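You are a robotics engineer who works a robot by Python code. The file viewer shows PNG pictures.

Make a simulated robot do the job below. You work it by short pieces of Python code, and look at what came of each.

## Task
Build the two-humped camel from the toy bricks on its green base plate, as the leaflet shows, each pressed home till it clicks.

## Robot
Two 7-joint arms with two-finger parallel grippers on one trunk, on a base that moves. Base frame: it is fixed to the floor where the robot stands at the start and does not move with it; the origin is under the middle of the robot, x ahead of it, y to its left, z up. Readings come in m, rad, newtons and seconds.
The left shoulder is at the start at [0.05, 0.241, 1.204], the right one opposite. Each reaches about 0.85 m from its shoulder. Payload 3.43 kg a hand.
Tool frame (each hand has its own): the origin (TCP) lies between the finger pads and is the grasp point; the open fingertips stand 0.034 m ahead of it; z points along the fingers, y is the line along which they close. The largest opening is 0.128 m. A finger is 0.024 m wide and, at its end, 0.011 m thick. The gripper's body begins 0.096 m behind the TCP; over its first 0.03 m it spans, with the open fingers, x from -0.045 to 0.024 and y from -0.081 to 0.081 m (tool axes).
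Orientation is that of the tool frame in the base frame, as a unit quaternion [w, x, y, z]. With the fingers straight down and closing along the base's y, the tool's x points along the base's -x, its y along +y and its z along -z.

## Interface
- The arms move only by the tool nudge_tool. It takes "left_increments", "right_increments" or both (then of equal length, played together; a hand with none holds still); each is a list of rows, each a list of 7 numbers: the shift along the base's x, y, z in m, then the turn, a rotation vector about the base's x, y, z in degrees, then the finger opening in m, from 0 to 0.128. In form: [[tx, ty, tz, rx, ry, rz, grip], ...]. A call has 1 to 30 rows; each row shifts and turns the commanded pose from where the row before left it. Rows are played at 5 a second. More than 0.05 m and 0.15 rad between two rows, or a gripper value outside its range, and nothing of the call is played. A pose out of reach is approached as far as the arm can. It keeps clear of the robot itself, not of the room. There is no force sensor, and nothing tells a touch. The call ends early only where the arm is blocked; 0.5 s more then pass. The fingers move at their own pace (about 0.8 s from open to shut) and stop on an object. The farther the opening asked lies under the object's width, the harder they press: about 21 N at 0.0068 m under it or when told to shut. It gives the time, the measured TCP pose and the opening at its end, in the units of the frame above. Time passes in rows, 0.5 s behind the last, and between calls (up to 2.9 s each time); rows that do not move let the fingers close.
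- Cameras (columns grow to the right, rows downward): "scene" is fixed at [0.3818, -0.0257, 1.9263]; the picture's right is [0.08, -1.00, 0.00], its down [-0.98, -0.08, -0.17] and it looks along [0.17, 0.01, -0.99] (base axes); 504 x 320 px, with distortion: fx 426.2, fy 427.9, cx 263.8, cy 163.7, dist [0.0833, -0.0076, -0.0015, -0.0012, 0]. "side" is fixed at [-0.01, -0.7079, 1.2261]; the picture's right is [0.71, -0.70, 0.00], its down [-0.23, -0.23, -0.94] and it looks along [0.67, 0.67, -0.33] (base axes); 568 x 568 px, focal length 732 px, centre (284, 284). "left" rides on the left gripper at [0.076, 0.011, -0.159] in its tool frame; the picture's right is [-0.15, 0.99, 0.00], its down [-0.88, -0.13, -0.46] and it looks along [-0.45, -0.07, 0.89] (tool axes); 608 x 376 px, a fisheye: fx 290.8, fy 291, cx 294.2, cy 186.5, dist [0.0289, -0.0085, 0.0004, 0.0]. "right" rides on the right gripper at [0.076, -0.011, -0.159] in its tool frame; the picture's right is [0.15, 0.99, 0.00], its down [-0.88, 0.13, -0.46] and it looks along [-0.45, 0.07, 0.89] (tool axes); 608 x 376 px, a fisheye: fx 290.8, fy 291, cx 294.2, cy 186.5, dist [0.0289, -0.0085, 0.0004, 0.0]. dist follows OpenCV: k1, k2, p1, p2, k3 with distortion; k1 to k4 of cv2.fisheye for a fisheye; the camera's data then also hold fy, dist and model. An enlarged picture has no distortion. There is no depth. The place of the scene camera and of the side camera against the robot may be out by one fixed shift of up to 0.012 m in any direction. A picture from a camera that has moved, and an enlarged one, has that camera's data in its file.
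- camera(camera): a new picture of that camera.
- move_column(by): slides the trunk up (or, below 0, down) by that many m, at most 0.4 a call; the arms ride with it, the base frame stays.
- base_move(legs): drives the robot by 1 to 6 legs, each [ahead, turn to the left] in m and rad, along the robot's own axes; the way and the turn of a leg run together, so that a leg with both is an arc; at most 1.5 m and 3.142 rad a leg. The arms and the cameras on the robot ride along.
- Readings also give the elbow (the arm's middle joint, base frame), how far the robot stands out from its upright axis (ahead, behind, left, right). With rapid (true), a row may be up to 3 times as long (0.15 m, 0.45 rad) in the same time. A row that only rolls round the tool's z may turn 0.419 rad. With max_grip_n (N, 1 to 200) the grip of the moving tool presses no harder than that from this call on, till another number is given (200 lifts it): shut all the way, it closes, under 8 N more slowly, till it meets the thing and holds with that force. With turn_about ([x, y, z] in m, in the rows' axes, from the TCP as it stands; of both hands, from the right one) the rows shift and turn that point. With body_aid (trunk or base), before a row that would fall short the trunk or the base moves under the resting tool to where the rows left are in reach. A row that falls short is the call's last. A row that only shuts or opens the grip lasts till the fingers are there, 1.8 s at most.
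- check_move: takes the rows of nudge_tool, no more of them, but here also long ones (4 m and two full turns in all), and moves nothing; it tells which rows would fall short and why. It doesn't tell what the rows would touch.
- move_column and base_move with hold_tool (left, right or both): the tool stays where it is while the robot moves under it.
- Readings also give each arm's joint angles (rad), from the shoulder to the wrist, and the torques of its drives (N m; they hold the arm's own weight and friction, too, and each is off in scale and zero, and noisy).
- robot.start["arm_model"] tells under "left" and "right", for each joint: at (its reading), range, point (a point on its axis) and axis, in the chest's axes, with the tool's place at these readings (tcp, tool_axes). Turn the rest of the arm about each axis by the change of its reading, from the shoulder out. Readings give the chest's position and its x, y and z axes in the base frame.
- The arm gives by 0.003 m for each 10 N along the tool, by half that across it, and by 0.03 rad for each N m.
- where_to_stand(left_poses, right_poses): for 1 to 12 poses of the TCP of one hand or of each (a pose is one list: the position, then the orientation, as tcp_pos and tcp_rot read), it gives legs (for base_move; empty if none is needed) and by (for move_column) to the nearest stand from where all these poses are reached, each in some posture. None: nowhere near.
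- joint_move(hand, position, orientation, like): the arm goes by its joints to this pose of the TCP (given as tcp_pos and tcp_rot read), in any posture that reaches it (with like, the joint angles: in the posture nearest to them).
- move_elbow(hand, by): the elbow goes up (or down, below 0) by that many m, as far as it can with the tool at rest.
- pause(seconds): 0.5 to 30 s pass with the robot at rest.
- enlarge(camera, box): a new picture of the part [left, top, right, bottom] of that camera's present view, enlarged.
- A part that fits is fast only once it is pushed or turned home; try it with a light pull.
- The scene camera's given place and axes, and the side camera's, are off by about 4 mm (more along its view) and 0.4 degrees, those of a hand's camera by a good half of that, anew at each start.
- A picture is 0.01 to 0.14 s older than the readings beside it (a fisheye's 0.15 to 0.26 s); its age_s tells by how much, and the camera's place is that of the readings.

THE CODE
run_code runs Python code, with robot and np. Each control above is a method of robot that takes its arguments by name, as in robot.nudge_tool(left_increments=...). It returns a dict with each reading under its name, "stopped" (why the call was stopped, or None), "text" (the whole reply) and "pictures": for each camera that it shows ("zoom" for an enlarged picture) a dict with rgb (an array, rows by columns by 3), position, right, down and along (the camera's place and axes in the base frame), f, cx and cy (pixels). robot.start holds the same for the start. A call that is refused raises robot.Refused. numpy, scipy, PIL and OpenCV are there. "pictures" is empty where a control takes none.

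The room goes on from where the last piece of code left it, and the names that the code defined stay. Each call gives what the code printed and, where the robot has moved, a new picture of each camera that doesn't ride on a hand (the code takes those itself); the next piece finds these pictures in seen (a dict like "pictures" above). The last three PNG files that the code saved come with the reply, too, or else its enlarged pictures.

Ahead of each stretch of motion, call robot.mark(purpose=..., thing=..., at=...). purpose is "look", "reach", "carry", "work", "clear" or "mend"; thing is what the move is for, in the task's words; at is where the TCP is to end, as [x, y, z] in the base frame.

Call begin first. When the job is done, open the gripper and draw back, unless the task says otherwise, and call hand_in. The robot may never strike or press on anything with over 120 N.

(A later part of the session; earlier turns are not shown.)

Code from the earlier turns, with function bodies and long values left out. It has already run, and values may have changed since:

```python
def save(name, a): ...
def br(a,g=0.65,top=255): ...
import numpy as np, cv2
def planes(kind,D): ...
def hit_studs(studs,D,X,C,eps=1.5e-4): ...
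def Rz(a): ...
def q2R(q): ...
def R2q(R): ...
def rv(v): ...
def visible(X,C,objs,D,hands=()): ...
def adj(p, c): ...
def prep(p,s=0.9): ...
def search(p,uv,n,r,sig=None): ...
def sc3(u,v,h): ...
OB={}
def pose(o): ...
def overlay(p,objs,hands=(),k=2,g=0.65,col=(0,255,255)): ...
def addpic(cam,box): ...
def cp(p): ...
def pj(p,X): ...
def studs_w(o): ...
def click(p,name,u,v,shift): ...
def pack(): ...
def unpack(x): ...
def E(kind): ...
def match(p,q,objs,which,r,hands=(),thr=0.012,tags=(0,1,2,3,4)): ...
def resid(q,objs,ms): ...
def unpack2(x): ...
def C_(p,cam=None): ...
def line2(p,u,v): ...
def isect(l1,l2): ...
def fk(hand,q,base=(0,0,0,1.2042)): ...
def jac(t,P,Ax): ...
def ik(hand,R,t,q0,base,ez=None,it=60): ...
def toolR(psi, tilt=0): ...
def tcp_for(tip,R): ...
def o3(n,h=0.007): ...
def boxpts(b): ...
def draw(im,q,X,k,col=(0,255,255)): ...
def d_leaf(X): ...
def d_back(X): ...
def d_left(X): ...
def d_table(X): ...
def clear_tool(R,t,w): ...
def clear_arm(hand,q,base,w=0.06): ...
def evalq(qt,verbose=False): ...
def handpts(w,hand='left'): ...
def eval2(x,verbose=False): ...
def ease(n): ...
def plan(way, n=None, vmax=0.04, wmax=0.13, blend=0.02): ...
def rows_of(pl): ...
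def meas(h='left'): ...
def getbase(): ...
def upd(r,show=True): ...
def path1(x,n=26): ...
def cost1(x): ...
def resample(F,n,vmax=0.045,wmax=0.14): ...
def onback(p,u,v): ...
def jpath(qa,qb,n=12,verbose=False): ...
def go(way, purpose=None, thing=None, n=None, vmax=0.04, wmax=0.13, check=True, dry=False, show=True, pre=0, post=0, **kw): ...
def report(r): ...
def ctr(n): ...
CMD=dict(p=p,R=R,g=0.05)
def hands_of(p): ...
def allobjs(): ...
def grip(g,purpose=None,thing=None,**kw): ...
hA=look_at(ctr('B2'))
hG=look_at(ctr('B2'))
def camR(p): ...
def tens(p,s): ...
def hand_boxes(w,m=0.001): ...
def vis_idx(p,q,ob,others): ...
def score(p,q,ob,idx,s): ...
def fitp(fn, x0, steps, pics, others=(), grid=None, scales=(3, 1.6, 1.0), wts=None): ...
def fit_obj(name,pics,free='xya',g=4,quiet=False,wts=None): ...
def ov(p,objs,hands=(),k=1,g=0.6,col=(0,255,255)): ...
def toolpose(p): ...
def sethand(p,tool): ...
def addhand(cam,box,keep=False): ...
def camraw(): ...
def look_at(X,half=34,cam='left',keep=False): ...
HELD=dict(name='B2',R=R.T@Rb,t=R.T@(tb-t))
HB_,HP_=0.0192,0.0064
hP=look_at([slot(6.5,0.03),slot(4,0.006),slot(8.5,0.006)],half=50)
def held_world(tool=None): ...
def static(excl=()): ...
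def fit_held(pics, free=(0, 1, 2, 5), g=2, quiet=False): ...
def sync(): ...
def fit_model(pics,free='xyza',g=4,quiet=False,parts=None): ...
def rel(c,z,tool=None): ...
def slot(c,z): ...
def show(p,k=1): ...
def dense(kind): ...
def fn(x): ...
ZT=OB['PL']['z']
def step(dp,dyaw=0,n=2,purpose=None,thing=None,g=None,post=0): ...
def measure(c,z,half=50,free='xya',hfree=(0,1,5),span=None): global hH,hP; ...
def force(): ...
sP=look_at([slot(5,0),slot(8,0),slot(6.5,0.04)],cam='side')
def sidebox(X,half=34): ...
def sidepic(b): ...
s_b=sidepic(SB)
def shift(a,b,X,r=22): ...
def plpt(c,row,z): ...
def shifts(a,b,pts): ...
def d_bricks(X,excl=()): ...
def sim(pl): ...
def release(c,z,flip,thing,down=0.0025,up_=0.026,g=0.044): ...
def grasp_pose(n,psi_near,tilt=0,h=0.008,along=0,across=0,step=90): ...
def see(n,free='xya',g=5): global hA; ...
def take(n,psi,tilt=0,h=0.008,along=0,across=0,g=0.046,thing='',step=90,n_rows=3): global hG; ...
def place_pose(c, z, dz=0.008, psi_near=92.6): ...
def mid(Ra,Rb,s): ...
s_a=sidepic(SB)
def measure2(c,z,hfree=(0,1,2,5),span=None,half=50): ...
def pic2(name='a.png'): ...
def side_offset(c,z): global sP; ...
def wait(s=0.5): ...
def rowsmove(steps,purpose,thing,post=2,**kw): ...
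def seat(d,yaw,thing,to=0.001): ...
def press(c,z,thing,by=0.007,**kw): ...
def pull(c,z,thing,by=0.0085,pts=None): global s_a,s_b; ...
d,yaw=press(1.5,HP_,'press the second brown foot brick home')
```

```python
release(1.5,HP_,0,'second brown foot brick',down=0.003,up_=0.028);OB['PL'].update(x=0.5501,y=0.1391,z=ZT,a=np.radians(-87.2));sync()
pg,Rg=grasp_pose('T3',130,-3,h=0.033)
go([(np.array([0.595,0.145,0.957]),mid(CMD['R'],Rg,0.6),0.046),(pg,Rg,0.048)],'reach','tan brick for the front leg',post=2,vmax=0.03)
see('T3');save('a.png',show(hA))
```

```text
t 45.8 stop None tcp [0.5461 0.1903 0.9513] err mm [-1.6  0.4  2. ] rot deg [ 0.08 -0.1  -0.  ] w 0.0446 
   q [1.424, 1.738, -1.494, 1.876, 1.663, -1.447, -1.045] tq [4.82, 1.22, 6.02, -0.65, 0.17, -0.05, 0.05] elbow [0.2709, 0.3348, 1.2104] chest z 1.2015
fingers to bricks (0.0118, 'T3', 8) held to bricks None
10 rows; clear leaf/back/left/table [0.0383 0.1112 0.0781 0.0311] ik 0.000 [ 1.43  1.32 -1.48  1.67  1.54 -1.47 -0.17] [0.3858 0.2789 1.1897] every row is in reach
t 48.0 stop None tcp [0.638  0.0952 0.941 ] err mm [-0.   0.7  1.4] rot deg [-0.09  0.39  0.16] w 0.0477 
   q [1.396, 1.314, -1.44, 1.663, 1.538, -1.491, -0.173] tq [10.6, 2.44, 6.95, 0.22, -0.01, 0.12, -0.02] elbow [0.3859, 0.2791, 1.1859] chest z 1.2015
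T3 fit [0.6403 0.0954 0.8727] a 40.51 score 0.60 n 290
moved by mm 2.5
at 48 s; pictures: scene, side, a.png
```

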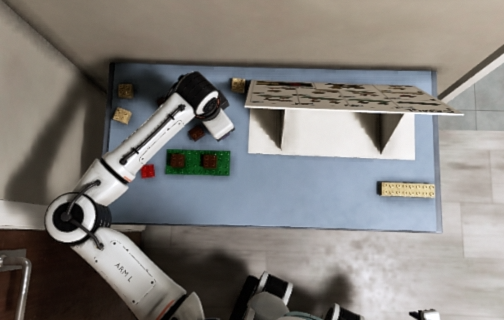

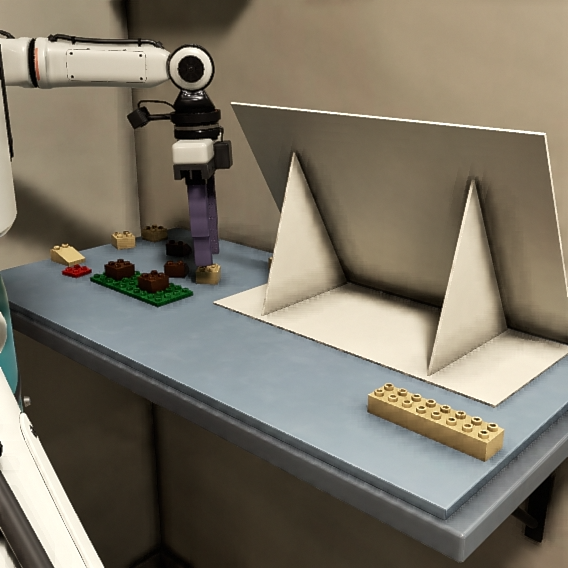

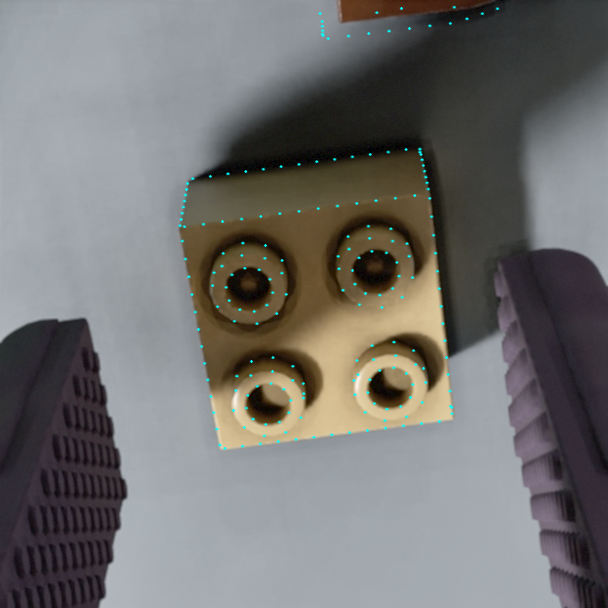

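```python
def take(n,psi,tilt=0,h=0.008,along=0,across=0,g=0.046,thing='',step=90,n_rows=3):
    global hG
    pg,Rg=grasp_pose(n,psi,tilt,h,along,across,step)
    pl=plan([(CMD['p'],CMD['R'],CMD['g']),(pg,Rg,g)],n=n_rows);pl[0][1:,:2]=pg[:2];rows=rows_of(pl)
    print('clear',sim(pl)[0])
    robot.mark(purpose='reach',thing=thing,at=[float(v) for v in pg])
    r=upd(robot.nudge_tool(left_increments=rows+[[0.]*6+[g],[0.]*7]),show=False);CMD.update(p=pg,R=Rg,g=0.);report(r)
    hold(n)
def hold(n):
    global hG
    hG=look_at(ctr(n));R,t,w=hG['tool'];R=CMD['R'];sethand(hG,(R,t,w))
    OB[n]['z']=ZT;fit_obj(n,[hG]);k,Rb,tb=pose(OB[n]);HELD.update(name=n,R=R.T@Rb,t=R.T@(tb-t));OB[n]['held']=True
    fit_held([hG],free=(0,1,2,5),g=1)
    if not 0.028<w<0.033: raise RuntimeError('grip width %.4f'%w)
take('T3',130,-3,h=0.005,thing='tan brick for the front leg');save('c.png',show(hG))
Z1=HP_+HB_
pt,Rt=place_pose(6.5,Z1)
go([(CMD['p']+[-0.006,0.002,0.034],mid(CMD['R'],Rt,0.1),0),(pt+[0.012,0,0.008],mid(CMD['R'],Rt,0.95),0),(pt,Rt,0)],'carry','tan brick onto the front foot',post=3,vmax=0.025)
d,yaw=measure2(6.5,Z1);pic2()
```

```text
fingers to bricks (0.0069, 'T3', 2) held to bricks None
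clear [0.0383 0.1099 0.1161 0.0031]
t 49.6 stop None tcp [0.6385 0.0962 0.9116] err mm [-0.6 -0.6 -0. ] rot deg [-0.02 -0.02  0.16] w 0.0306 
   q [1.361, 1.316, -1.494, 1.656, 1.515, -1.396, -0.176] tq [10.02, 2.7, 6.83, -0.22, 0.03, -0.07, 0.06] elbow [0.3843, 0.2803, 1.1858] chest z 1.2035
T3 fit [0.6404 0.0941 0.8727] a 40.56 score 0.53 n 240
held t [-1.25  0.   39.92] change [-0.42 -0.1   0.91  0.19] score 0.53 n 244
fingers to bricks (0.0088, 'B2', 9) held to bricks (0.0036, 'B2', 9)
12 rows; clear leaf/back/left/table [0.0389 0.1099 0.0927 0.0031] ik 0.000 [ 1.4   1.56 -1.47  1.99  1.58 -1.47 -0.75] [0.3227 0.3176 1.2016] every row is in reach
t 52.1 stop None tcp [0.552  0.1107 0.9491] err mm [0.5 0.2 3. ] rot deg [-0.    0.15  0.07] w 0.0306 
   q [1.365, 1.56, -1.431, 1.991, 1.578, -1.475, -0.75] tq [6.82, 1.59, 6.51, 0.47, 0.06, -0.05, 0.14] elbow [0.321, 0.3162, 1.2017] chest z 1.2035
held t [-1.05  0.11 39.5 ] change [ 0.19  0.1  -0.41 -0.83] score 0.65 n 240
model [0.5506 0.1387 0.8746] a -87.15 score 0.52 n 815
brick - slot mm [-0.    0.81  9.51] yaw 0.07 up [0.0027 0.0001]
==> offset mm [ 0.04  1.05 10.07] yaw 0.07 side resid [ 0.07 -0.03  0.04] [ 0.63  0.69 -1.05 -4.26  2.93 -2.68]
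at 52 s; pictures: scene, side, c.png, a.png
```

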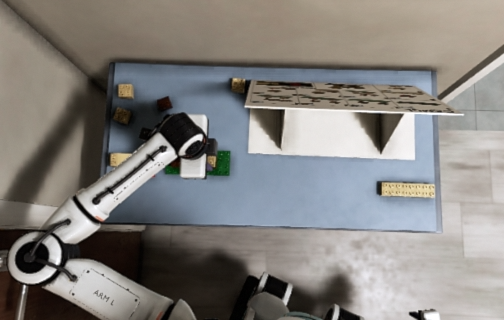

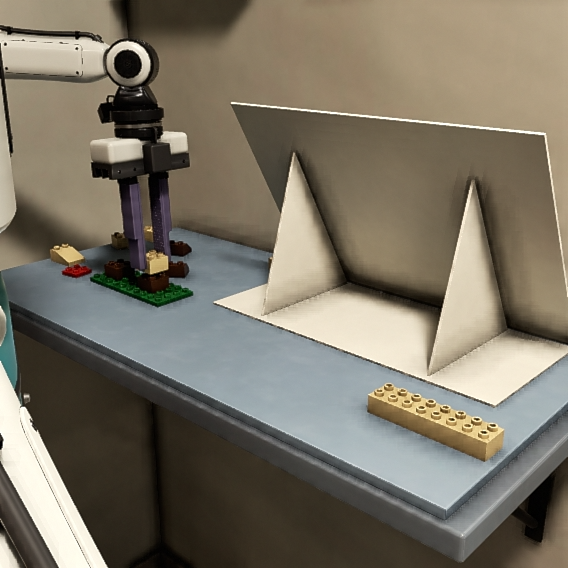

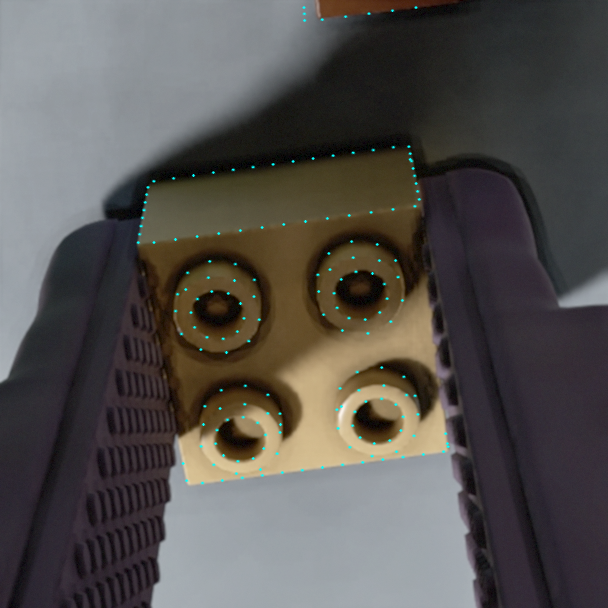

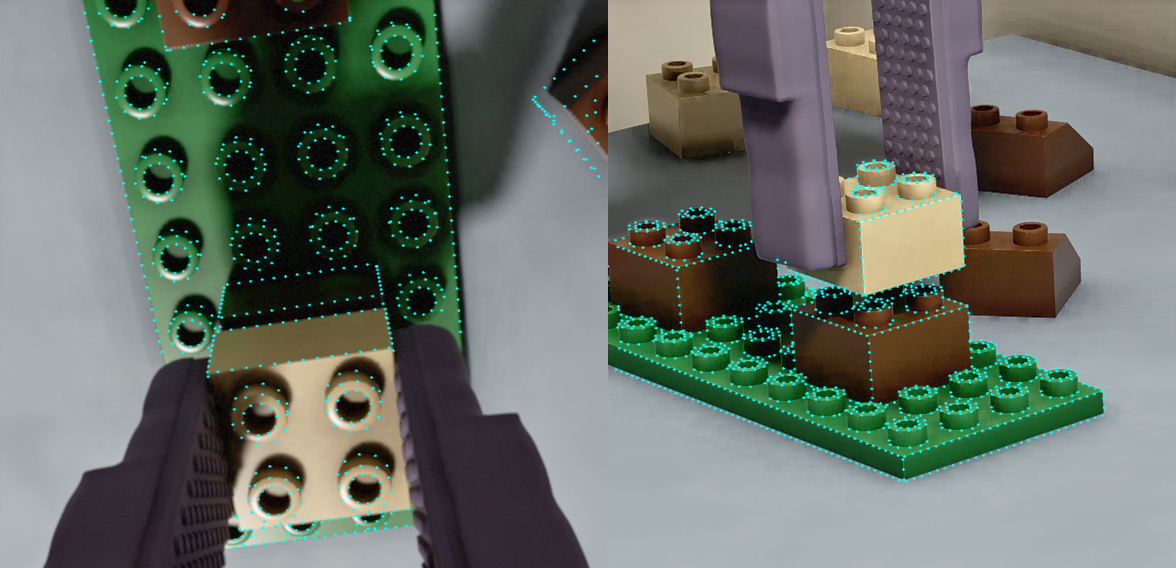

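```python
def fit_home(c,z,name,d,yaw,by=0.007,pull_by=0.008,**kw):
    seat(d,yaw,'set the %s on its studs'%name);d,yaw=measure2(c,z,**kw);pic2()
    if np.hypot(d[0],d[1])>0.0007 or d[2]>0.0039 or abs(yaw)>1.2: print('NOT SEATED');return d,yaw,False
    d,yaw=press(c,z,'press the %s home'%name,by=by,**kw);pic2()
    if abs(d[2])>0.0006: print('NOT HOME');return d,yaw,False
    pull(c,z,'light pull on the %s'%name,by=pull_by);return d,yaw,True
d,yaw,ok=fit_home(6.5,Z1,'tan brick of the front leg',d,yaw)
```

```text
t 53.4 stop None tcp [0.5528 0.1102 0.9423] err mm [1.3 0.8 5.3] rot deg [-0.    0.15  0.14] w 0.0306 
   q [1.353, 1.553, -1.438, 1.983, 1.573, -1.456, -0.752] tq [5.12, 1.48, 4.37, -0.05, -0.05, 0.17, 0.04] elbow [0.3253, 0.3171, 1.2039] chest z 1.2039
held t [-1.11  0.02 39.78] change [-0.06 -0.08  0.27  1.7 ] score 0.66 n 244
model [0.5501 0.1395 0.8734] a -87.20 score 0.53 n 785
brick - slot mm [ 1.21 -0.54  3.62] yaw 0.02 up [0.0027 0.0001]
==> offset mm [ 1.25 -0.24  4.32] yaw 0.02 side resid [ 0.05 -0.02  0.04] [ 0.62  0.69 -0.21 -3.25  2.53 -2.04]
NOT SEATED
at 53 s; pictures: scene, side, a.png
```

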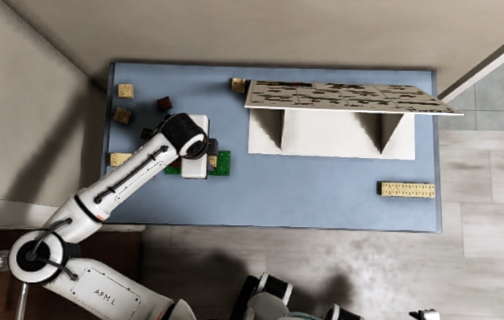

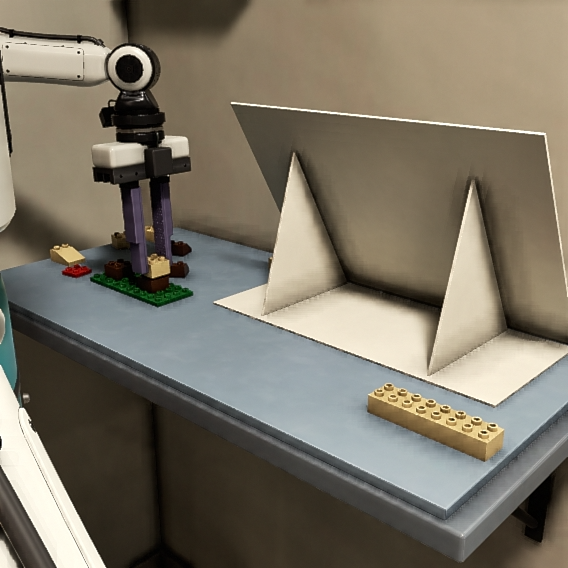

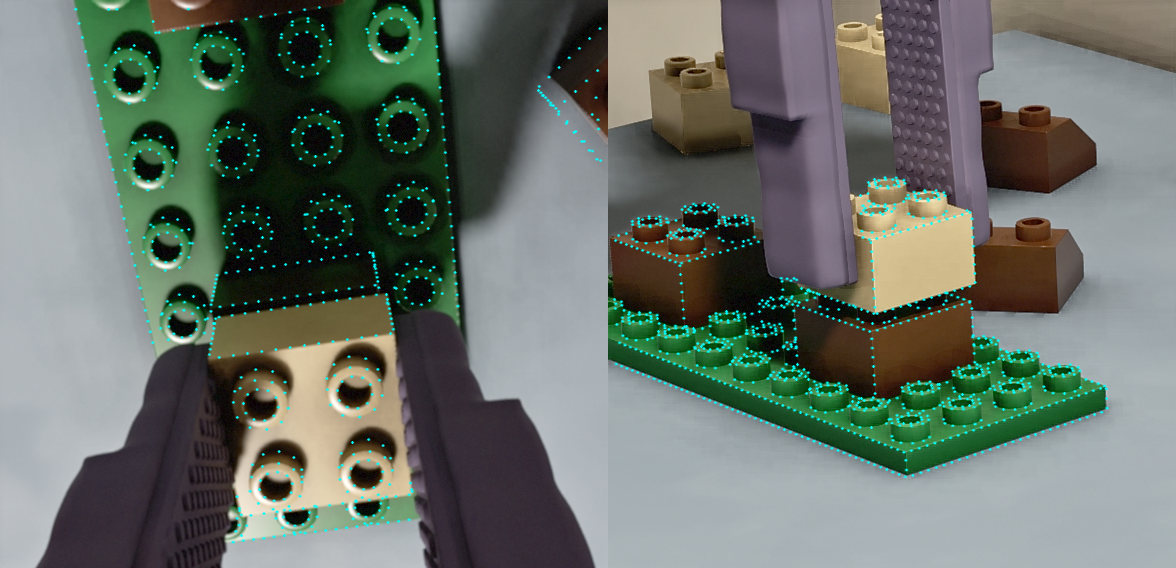

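```python
rowsmove([(-0.0014,0.0002,0.0015),(0,0,0),(0,0,-0.0015)],'work','centre the tan brick on the front foot',post=2);d,yaw=measure2(6.5,Z1);pic2()
```

```text
t 54.5 stop None tcp [0.5512 0.1099 0.9419] err mm [1.1 0.3 4.9] rot deg [-0.08 -0.09  0.14] w 0.0306 
   q [1.351, 1.559, -1.436, 1.991, 1.569, -1.454, -0.747] tq [4.57, 2.18, 4.25, 0.7, 0.39, -0.12, 0.08] elbow [0.322, 0.3186, 1.1997] chest z 1.2039
held t [-1.15  0.05 39.83] change [-0.04  0.03  0.05 -0.  ] score 0.66 n 244
model [0.5489 0.1392 0.8731] a -87.38 score 0.55 n 801
brick - slot mm [ 1.11 -0.57  3.49] yaw 0.21 up [-0.0016  0.0014]
==> offset mm [ 1.17 -0.2   4.36] yaw 0.21 side resid [ 0.1  -0.04  0.06] [ 0.63  0.7   0.2  -2.9   2.45 -1.58]
at 55 s; pictures: scene, side, a.png
```

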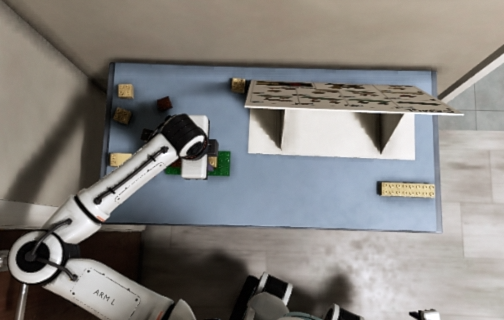

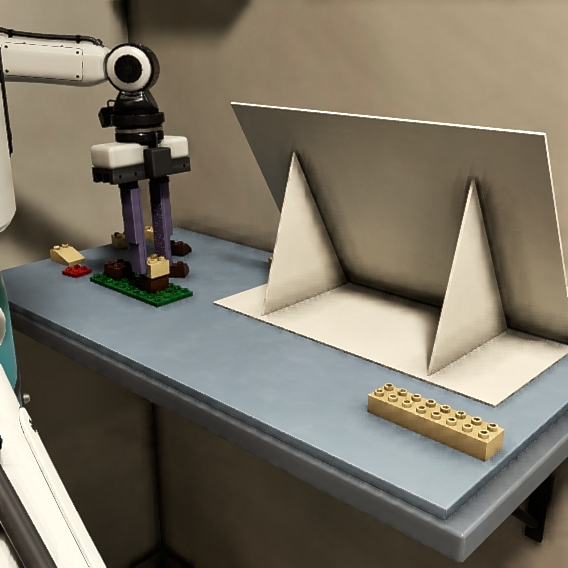

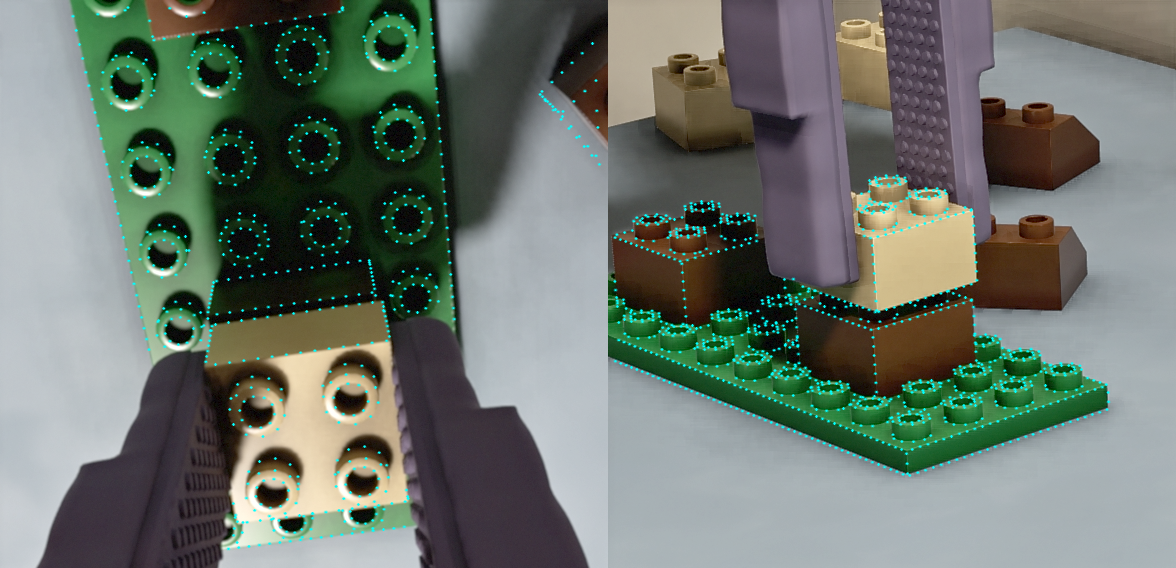

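```python
rowsmove([(0,0,0.0045),(-0.0012,0.0002,0,-0.2)],'mend','centre the tan brick over the front foot',post=3);d,yaw=measure2(6.5,Z1);pic2()
```

```text
t 55.6 stop None tcp [0.5491 0.1091 0.9426] err mm [ 0.2 -0.7  1.1] rot deg [-0.    0.14 -0.07] w 0.0306 
   q [1.353, 1.56, -1.433, 1.998, 1.571, -1.461, -0.752] tq [6.77, 2.68, 6.59, -0.15, 0.02, 0.0, 0.06] elbow [0.3244, 0.3179, 1.2013] chest z 1.2046
held t [-1.11  0.04 39.74] change [ 0.04 -0.01 -0.09 -1.97] score 0.65 n 243
model [0.5481 0.1386 0.8728] a -87.38 score 0.55 n 812
brick - slot mm [-0.38 -0.71  4.55] yaw -0.09 up [0.0026 0.    ]
==> offset mm [-0.32 -0.33  5.45] yaw -0.09 side resid [ 0.08 -0.03  0.06] [ 0.63  0.7   0.3  -2.46  3.41 -3.97]
at 56 s; pictures: scene, side, a.png
```

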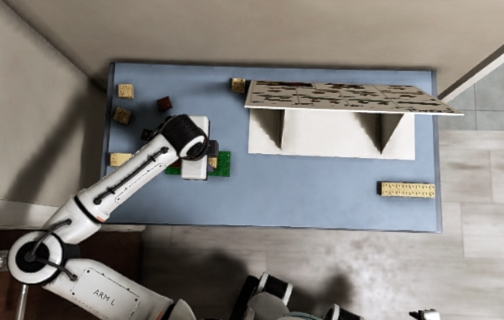

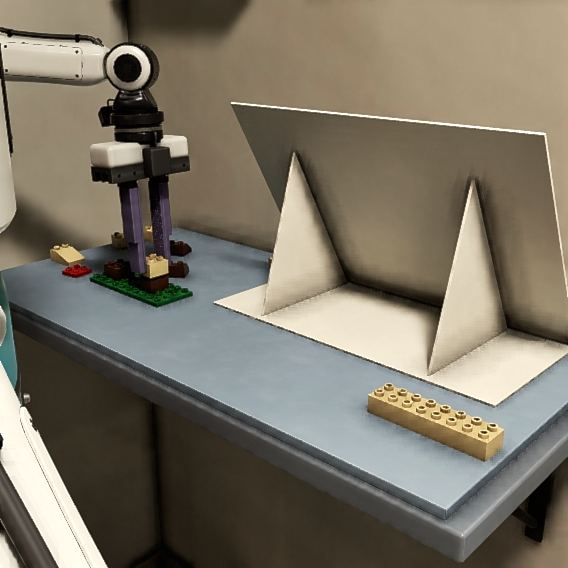

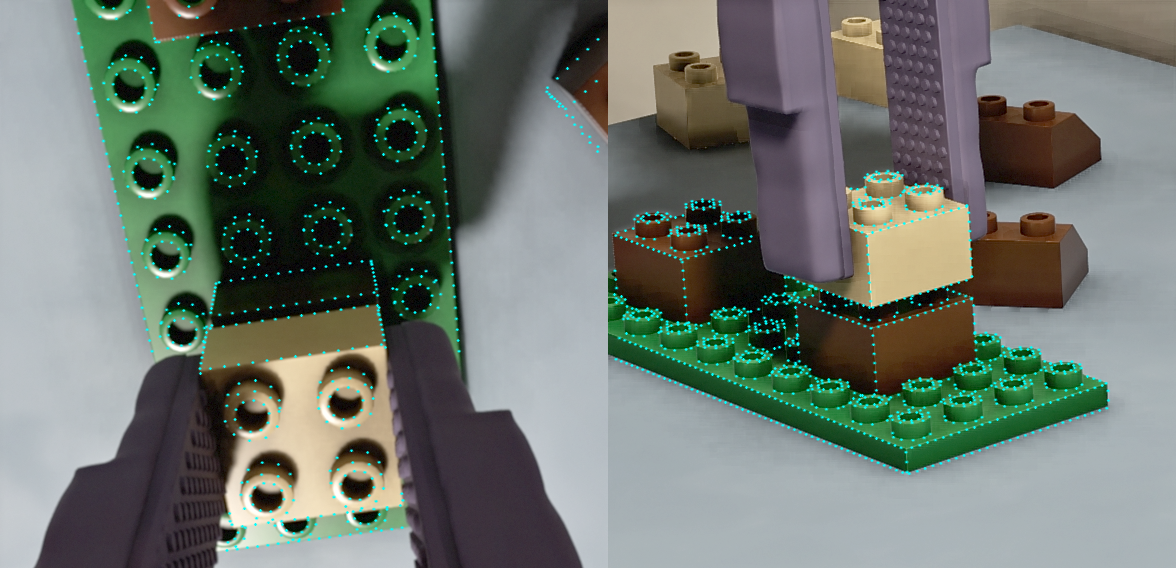

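```python
def seat(d,yaw,thing,to=0.001):
    a=max(d[2]-0.0062,0);st=[]
    if a>0.0005: st=[(-d[0],-d[1],-a*0.6,-yaw),(0,0,-a*0.4)];h=d[2]-a-to;st+=[(0,0,-h/2),(0,0,-h/2)]
    else: h=d[2]-to;st=[(-d[0],-d[1],-h*0.25,-yaw),(0,0,-h*0.35),(0,0,-h*0.4)]
    rowsmove(st,'work',thing)
d,yaw,ok=fit_home(6.5,Z1,'tan brick of the front leg',np.array([0,-0.0002,d[2]]),0)
```

```text
t 56.7 stop None tcp [0.5493 0.1096 0.9414] err mm [ 0.4 -0.4  4.3] rot deg [-0.08  0.06 -0.07] w 0.0306 
   q [1.346, 1.564, -1.436, 2.0, 1.569, -1.452, -0.754] tq [5.27, 2.33, 4.87, 0.2, 0.09, -0.02, 0.03] elbow [0.32, 0.3161, 1.1996] chest z 1.2047
held t [-1.17  0.05 39.87] change [-0.06  0.01  0.13  1.83] score 0.66 n 244
model [0.5482 0.1386 0.8738] a -87.50 score 0.55 n 804
brick - slot mm [-0.2  -0.38  2.27] yaw -0.08 up [0.001  0.0014]
==> offset mm [-0.12  0.09  3.36] yaw -0.08 side resid [ 0.11 -0.05  0.07] [ 0.64  0.7  -0.75 -3.43  3.02 -3.69]
t 57.6 stop None tcp [0.5489 0.1084 0.9377] err mm [ 0.  -1.6  7.6] rot deg [-0.08 -0.1  -0.06] w 0.0306 
   q [1.337, 1.564, -1.44, 1.997, 1.564, -1.438, -0.756] tq [3.07, 1.4, 2.67, -0.94, -0.43, 0.02, 0.04] elbow [0.32, 0.3161, 1.1996] chest z 1.2025
held t [-1.14  0.02 39.82] change [ 0.02 -0.02 -0.05 -0.01] score 0.65 n 232
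model [0.5479 0.1374 0.8733] a -87.52 score 0.54 n 808
brick - slot mm [-0.19 -0.34 -0.86] yaw -0.05 up [-0.0018  0.0013]
==> offset mm [-0.12  0.05  0.05] yaw -0.05 side resid [ 0.12 -0.06  0.07] [ 0.65  0.69 -1.14 -2.55  4.03 -3.39]
t 58.4 stop None tcp [0.5479 0.1116 0.9387] err mm [-1.   1.6  0.6] rot deg [-0.    0.14 -0.15] w 0.0306 
   q [1.34, 1.564, -1.433, 1.998, 1.567, -1.45, -0.754] tq [7.5, 2.31, 6.2, 0.39, 0.0, -0.04, 0.12] elbow [0.3205, 0.3151, 1.1992] chest z 1.2036
plate_c9 right/up mm [-0.22  1.71  0.92]
plate_c0 right/up mm [-0.26  1.84  0.91]
plate_c4 right/up mm [-0.2   1.79  0.91]
brick right/up mm [-0.03  1.67  0.96]
at 58 s; pictures: scene, side, a.png, b.png
```

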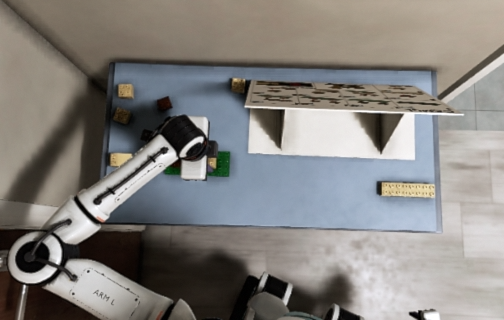

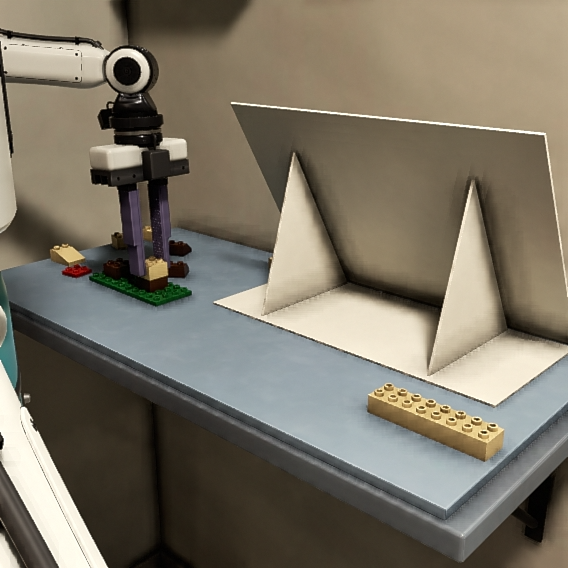

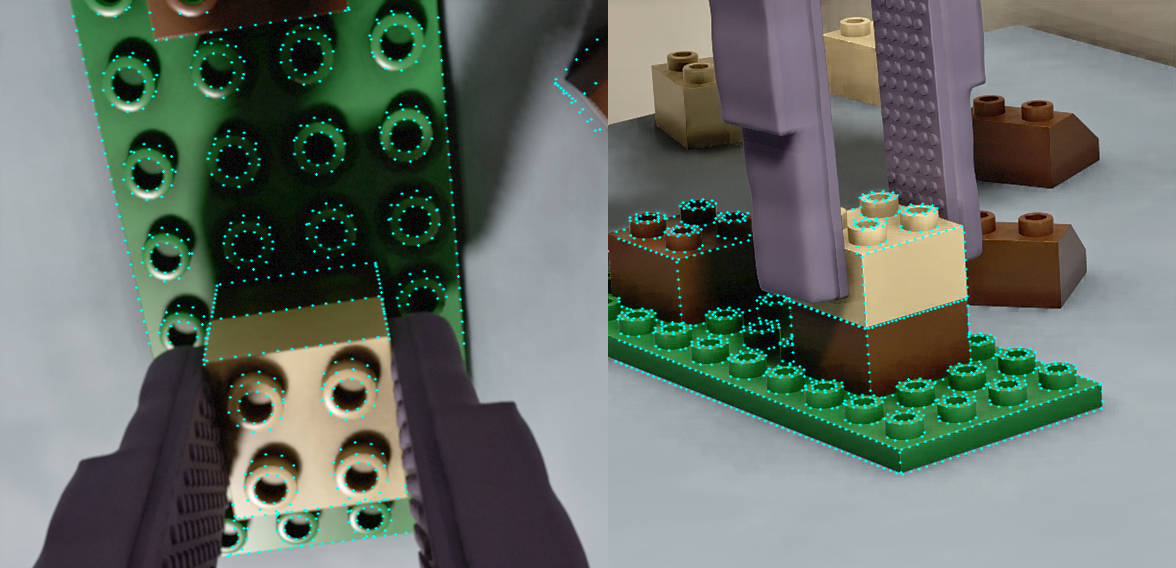

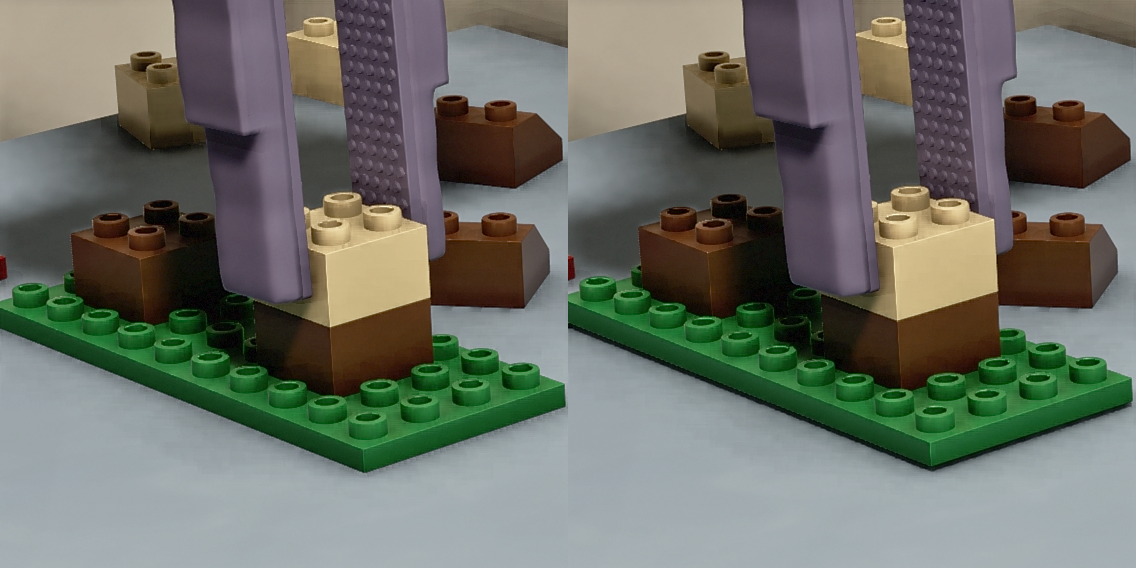

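```python
def model_rest():
    # plate pose after letting go, from the side camera (mapped to the arm's frame by the last joint view)
    pass
release(6.5,Z1,0,'tan brick of the front leg',down=0.0022,up_=0.03);OB['PL'].update(x=0.5478,y=0.1385,z=ZT,a=np.radians(-87.5));sync()
pg,Rg=grasp_pose('T1',186,-7,h=0.033)
go([(np.array([0.62,0.22,0.972]),mid(CMD['R'],Rg,0.5),0.046),(pg+[-0.012,-0.012,0.012],mid(CMD['R'],Rg,0.95),0.048),(pg,Rg,0.048)],'reach','tan brick for the rear leg',post=2)
see('T1');save('a.png',show(hA))
```

```text
t 60.2 stop None tcp [0.5487 0.1119 0.9677] err mm [-0.2  1.9  1.8] rot deg [-0.    0.14 -0.15] w 0.0446 
   q [1.377, 1.567, -1.375, 2.002, 1.607, -1.534, -0.752] tq [7.13, 1.39, 6.32, -0.25, 0.15, -0.07, -0.01] elbow [0.3185, 0.3188, 1.2032] chest z 1.2037
fingers to bricks (0.01, 'T3', 1) held to bricks None
17 rows; clear leaf/back/left/table [0.0821 0.0599 0.0909 0.0302] ik 0.000 [ 1.37  1.31 -1.39  0.86  1.54 -1.41 -0.  ] [0.3866 0.2768 1.1872] every row is in reach
t 63.7 stop None tcp [0.7105 0.3337 0.939 ] err mm [-0.2 -0.6 -0.4] rot deg [0.15 0.23 0.23] w 0.0474 
   q [1.408, 1.318, -1.445, 0.876, 1.555, -1.401, 0.016] tq [10.13, 2.42, 5.02, 0.32, -0.08, 0.1, -0.02] elbow [0.3863, 0.2806, 1.189] chest z 1.2036
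T1 fit [0.7159 0.3373 0.8727] a 7.09 score 0.66 n 289
moved by mm 2.7
at 64 s; pictures: scene, side, a.png
```

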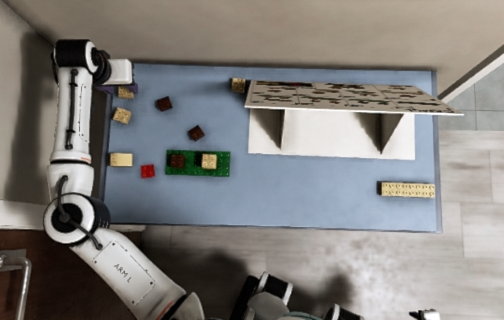

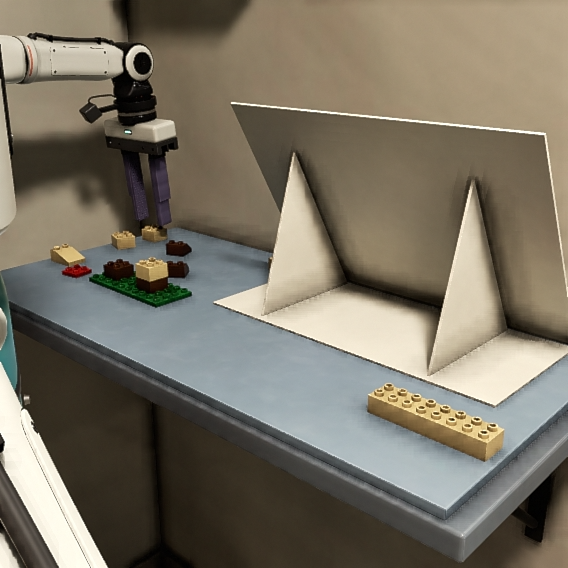

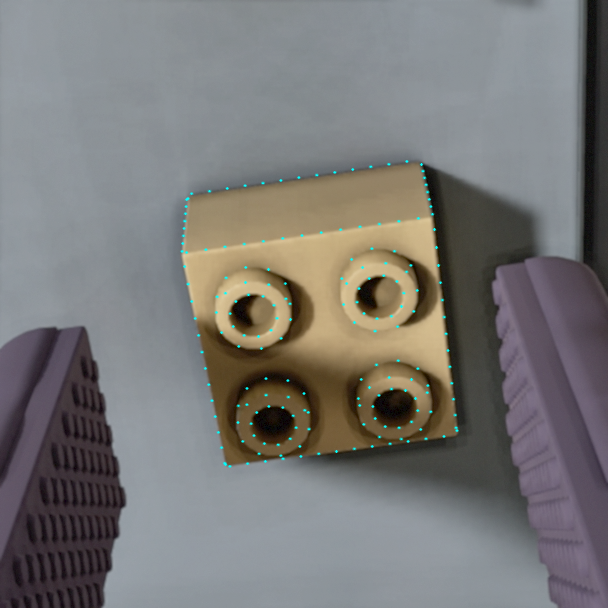

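```python
take('T1',186,-7,h=0.0055,thing='tan brick for the rear leg')
pt,Rt=place_pose(1.5,Z1,dz=0.0065)
go([(CMD['p']+[-0.006,-0.006,0.036],mid(CMD['R'],Rt,0.05),0),(pt+[0.035,0.035,0.02],mid(CMD['R'],Rt,0.85),0),(pt+[0,0,0.014],Rt,0),(pt,Rt,0)],'carry','tan brick onto the rear foot',post=3,vmax=0.03)
d,yaw=measure2(1.5,Z1);pic2()
```

```text
fingers to bricks (0.0069, 'T1', 2) held to bricks None
clear [0.2446 0.0586 0.0909 0.0027]
t 65.2 stop None tcp [0.7107 0.3357 0.9127] err mm [-1.1 -1.1  0.8] rot deg [-0.33  0.2   0.02] w 0.0305 
   q [1.34, 1.295, -1.445, 0.829, 1.595, -1.339, -0.007] tq [9.3, 3.57, 5.03, -0.73, 0.09, 0.02, 0.0] elbow [0.3941, 0.2739, 1.1804] chest z 1.2036
T1 fit [0.7151 0.3363 0.8727] a 7.07 score 0.60 n 239
held t [ 0.49  0.05 40.26] change [-0.   -0.    0.01  0.19] score 0.60 n 239
fingers to bricks (0.0069, 'B1', 16) held to bricks (0.0021, 'B1', 16)
19 rows; clear leaf/back/left/table [0.1647 0.0586 0.077  0.0027] ik 0.000 [ 1.36  1.75 -1.47  1.87  1.68 -1.4  -1.08] [0.2686 0.335  1.2128] every row is in reach
t 69.2 stop None tcp [0.5465 0.1907 0.9458] err mm [ 1.  -0.2  1. ] rot deg [ 0.1   0.07 -0.02] w 0.0305 
   q [1.342, 1.747, -1.435, 1.868, 1.689, -1.419, -1.073] tq [4.63, 3.1, 6.37, 0.03, 0.05, 0.08, 0.06] elbow [0.2663, 0.3346, 1.2097] chest z 1.1985
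held t [ 0.24  0.08 40.66] change [-0.24  0.02  0.4  -0.52] score 0.65 n 239
model [0.5491 0.1383 0.8727] a -87.58 score 0.50 n 655
brick - slot mm [-0.33 -0.24  7.12] yaw 0.09 up [ 0.0013 -0.0018]
==> offset mm [-0.26  0.16  7.94] yaw 0.09 side resid [ 0.13 -0.05  0.07] [ 0.66  0.68 -1.29 -2.37  3.3  -2.16]
at 69 s; pictures: scene, side, a.png
```

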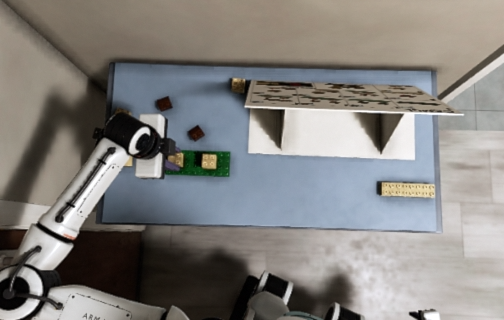

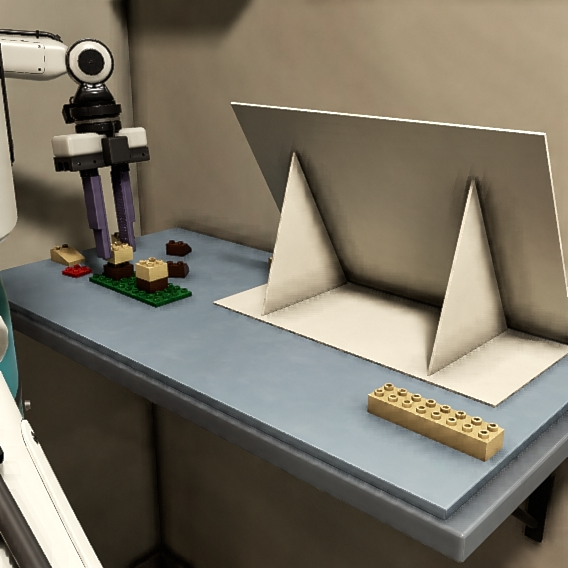

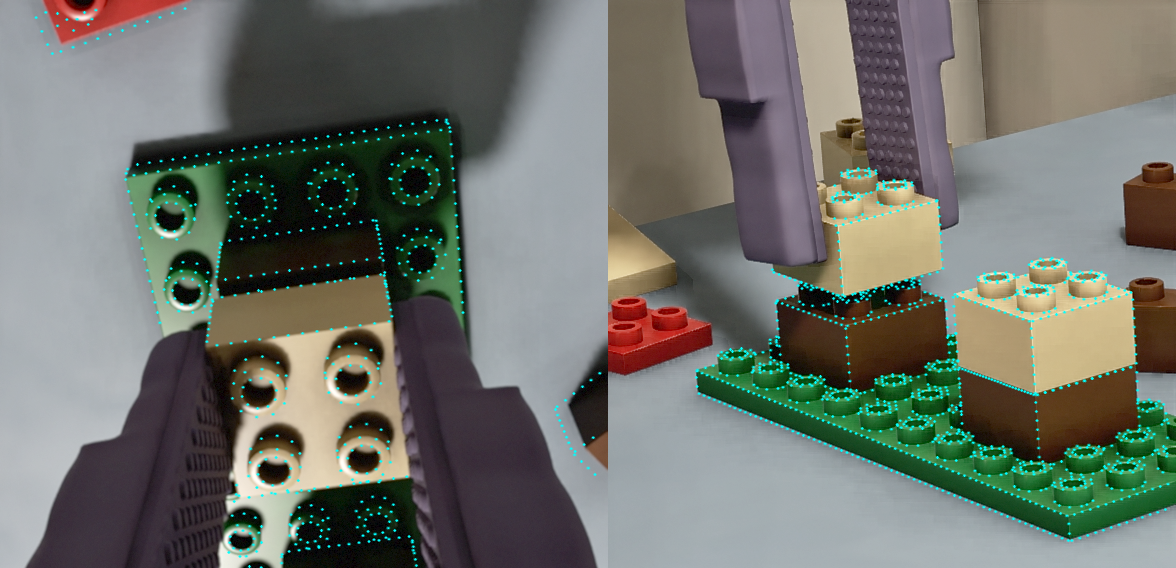

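```python
d,yaw,ok=fit_home(1.5,Z1,'tan brick of the rear leg',np.array([0,0,d[2]]),0)
```

```text
t 70.5 stop None tcp [0.5454 0.1905 0.9433] err mm [-0.1 -0.4  5.4] rot deg [0.18 0.17 0.14] w 0.0305 
   q [1.335, 1.744, -1.44, 1.868, 1.684, -1.407, -1.07] tq [3.33, 2.01, 4.85, -0.09, -0.01, 0.28, 0.05] elbow [0.2676, 0.3326, 1.2067] chest z 1.1986
held t [ 0.25  0.06 40.65] change [ 0.   -0.02 -0.01  1.07] score 0.65 n 238
model [0.5478 0.1393 0.8737] a -87.46 score 0.49 n 654
brick - slot mm [-0.16 -1.34  3.59] yaw 0.07 up [ 0.0028 -0.0032]
==> offset mm [-0.13 -1.08  4.11] yaw 0.07 side resid [ 0.04 -0.01  0.03] [ 0.66  0.68  0.34 -3.28  2.46 -4.59]
NOT SEATED
at 71 s; pictures: scene, side, a.png
```

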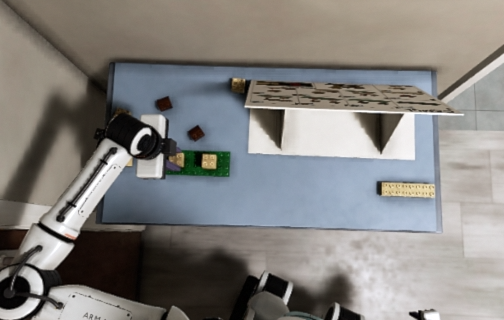

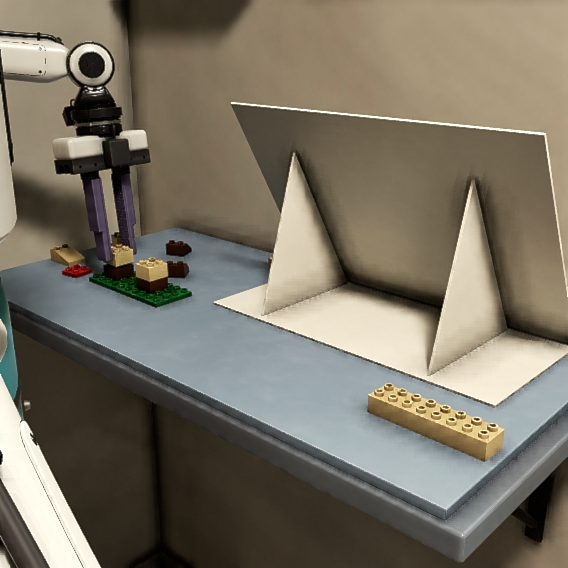

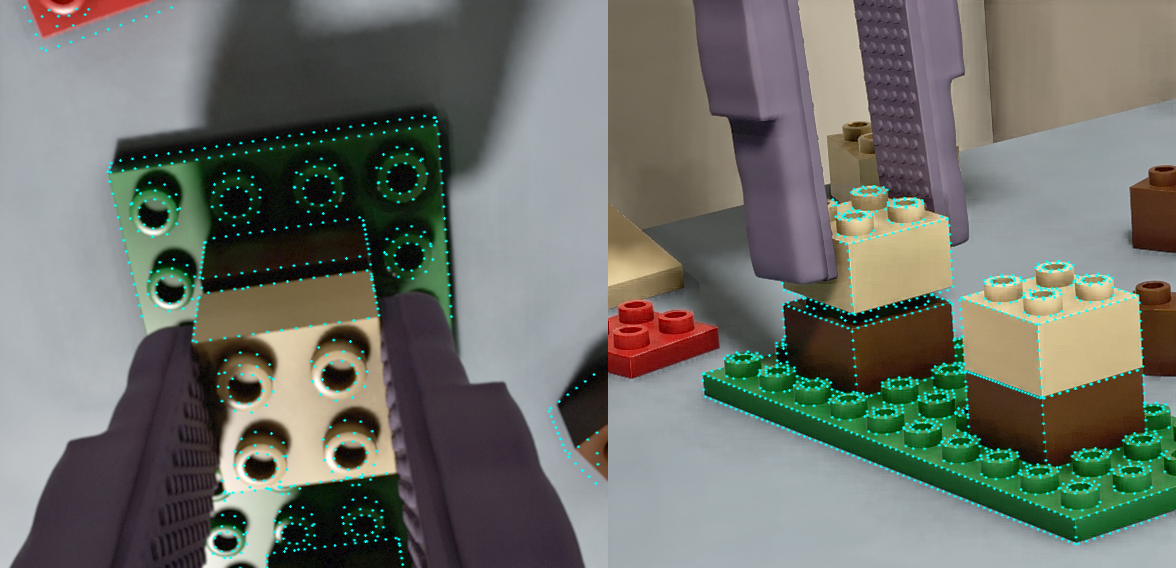

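```python
rowsmove([(0,0,0.004),(0,0.0006,0)],'mend','centre the tan brick over the rear foot',post=3);d,yaw=measure2(1.5,Z1);pic2()
```

```text
t 71.6 stop None tcp [0.5454 0.1905 0.9433] err mm [-0.1 -1.   1.4] rot deg [ 0.1   0.07 -0.02] w 0.0305 
   q [1.335, 1.745, -1.438, 1.869, 1.686, -1.407, -1.07] tq [5.05, 3.33, 6.29, -0.45, 0.08, -0.05, -0.02] elbow [0.2687, 0.3358, 1.208] chest z 1.1985
held t [ 0.23  0.06 40.7 ] change [-0.01  0.    0.04 -0.  ] score 0.65 n 237
model [0.5478 0.1394 0.8736] a -87.60 score 0.50 n 644
brick - slot mm [-0.13 -1.49  3.72] yaw 0.04 up [ 0.0012 -0.0018]
==> offset mm [-0.1  -1.19  4.31] yaw 0.04 side resid [ 0.03 -0.01  0.04] [ 0.66  0.69  0.35 -3.24  3.71 -1.58]
at 72 s; pictures: scene, side, a.png
```

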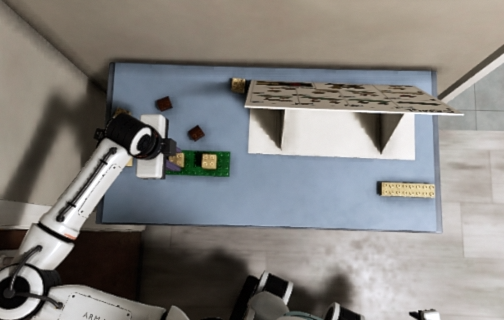

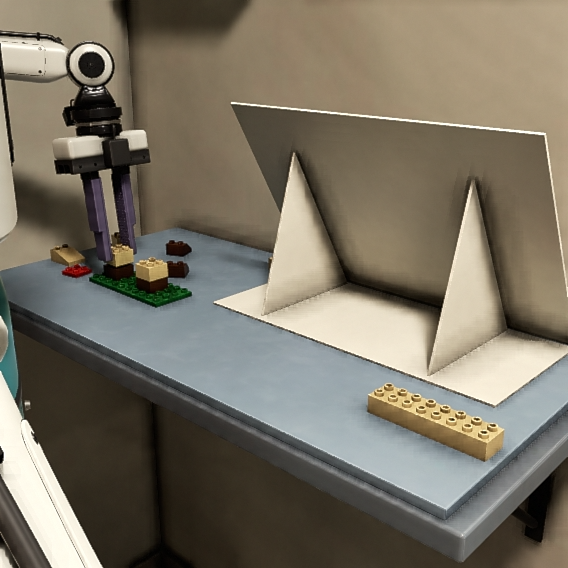

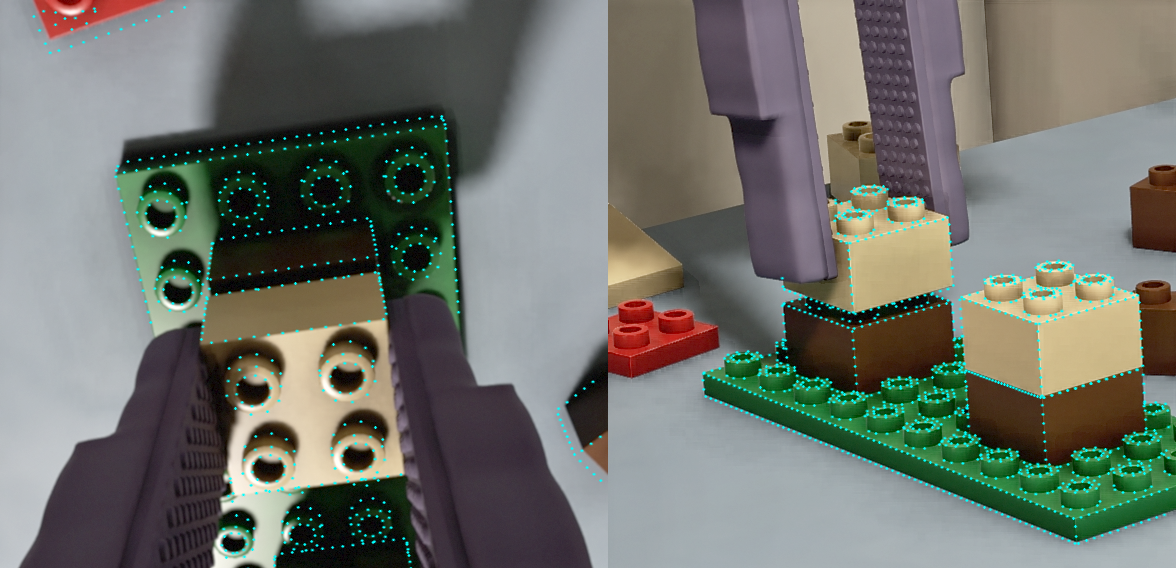

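```python
rowsmove([(0,0.0003,0.0012),(0,0.0005,0)],'mend','centre the tan brick over the rear foot',post=3);d,yaw=measure2(1.5,Z1);pic2()
```

```text
t 73.0 stop None tcp [0.5449 0.1909 0.943 ] err mm [-0.6 -1.4 -0.1] rot deg [0.11 0.08 0.06] w 0.0305 
   q [1.335, 1.747, -1.436, 1.868, 1.688, -1.41, -1.073] tq [4.6, 3.43, 6.75, -0.2, 0.11, 0.06, 0.02] elbow [0.2687, 0.3358, 1.208] chest z 1.1985
held t [ 0.24  0.06 40.68] change [ 0.    0.   -0.02  0.  ] score 0.65 n 237
model [0.5474 0.1397 0.8723] a -87.52 score 0.49 n 659
brick - slot mm [-0.2  -1.42  4.65] yaw 0.04 up [ 0.0013 -0.0019]
==> offset mm [-0.2  -0.92  5.57] yaw 0.04 side resid [-0.09  0.06  0.02] [ 0.67  0.69  0.86 -2.13  3.77 -2.32]
at 73 s; pictures: scene, side, a.png
```

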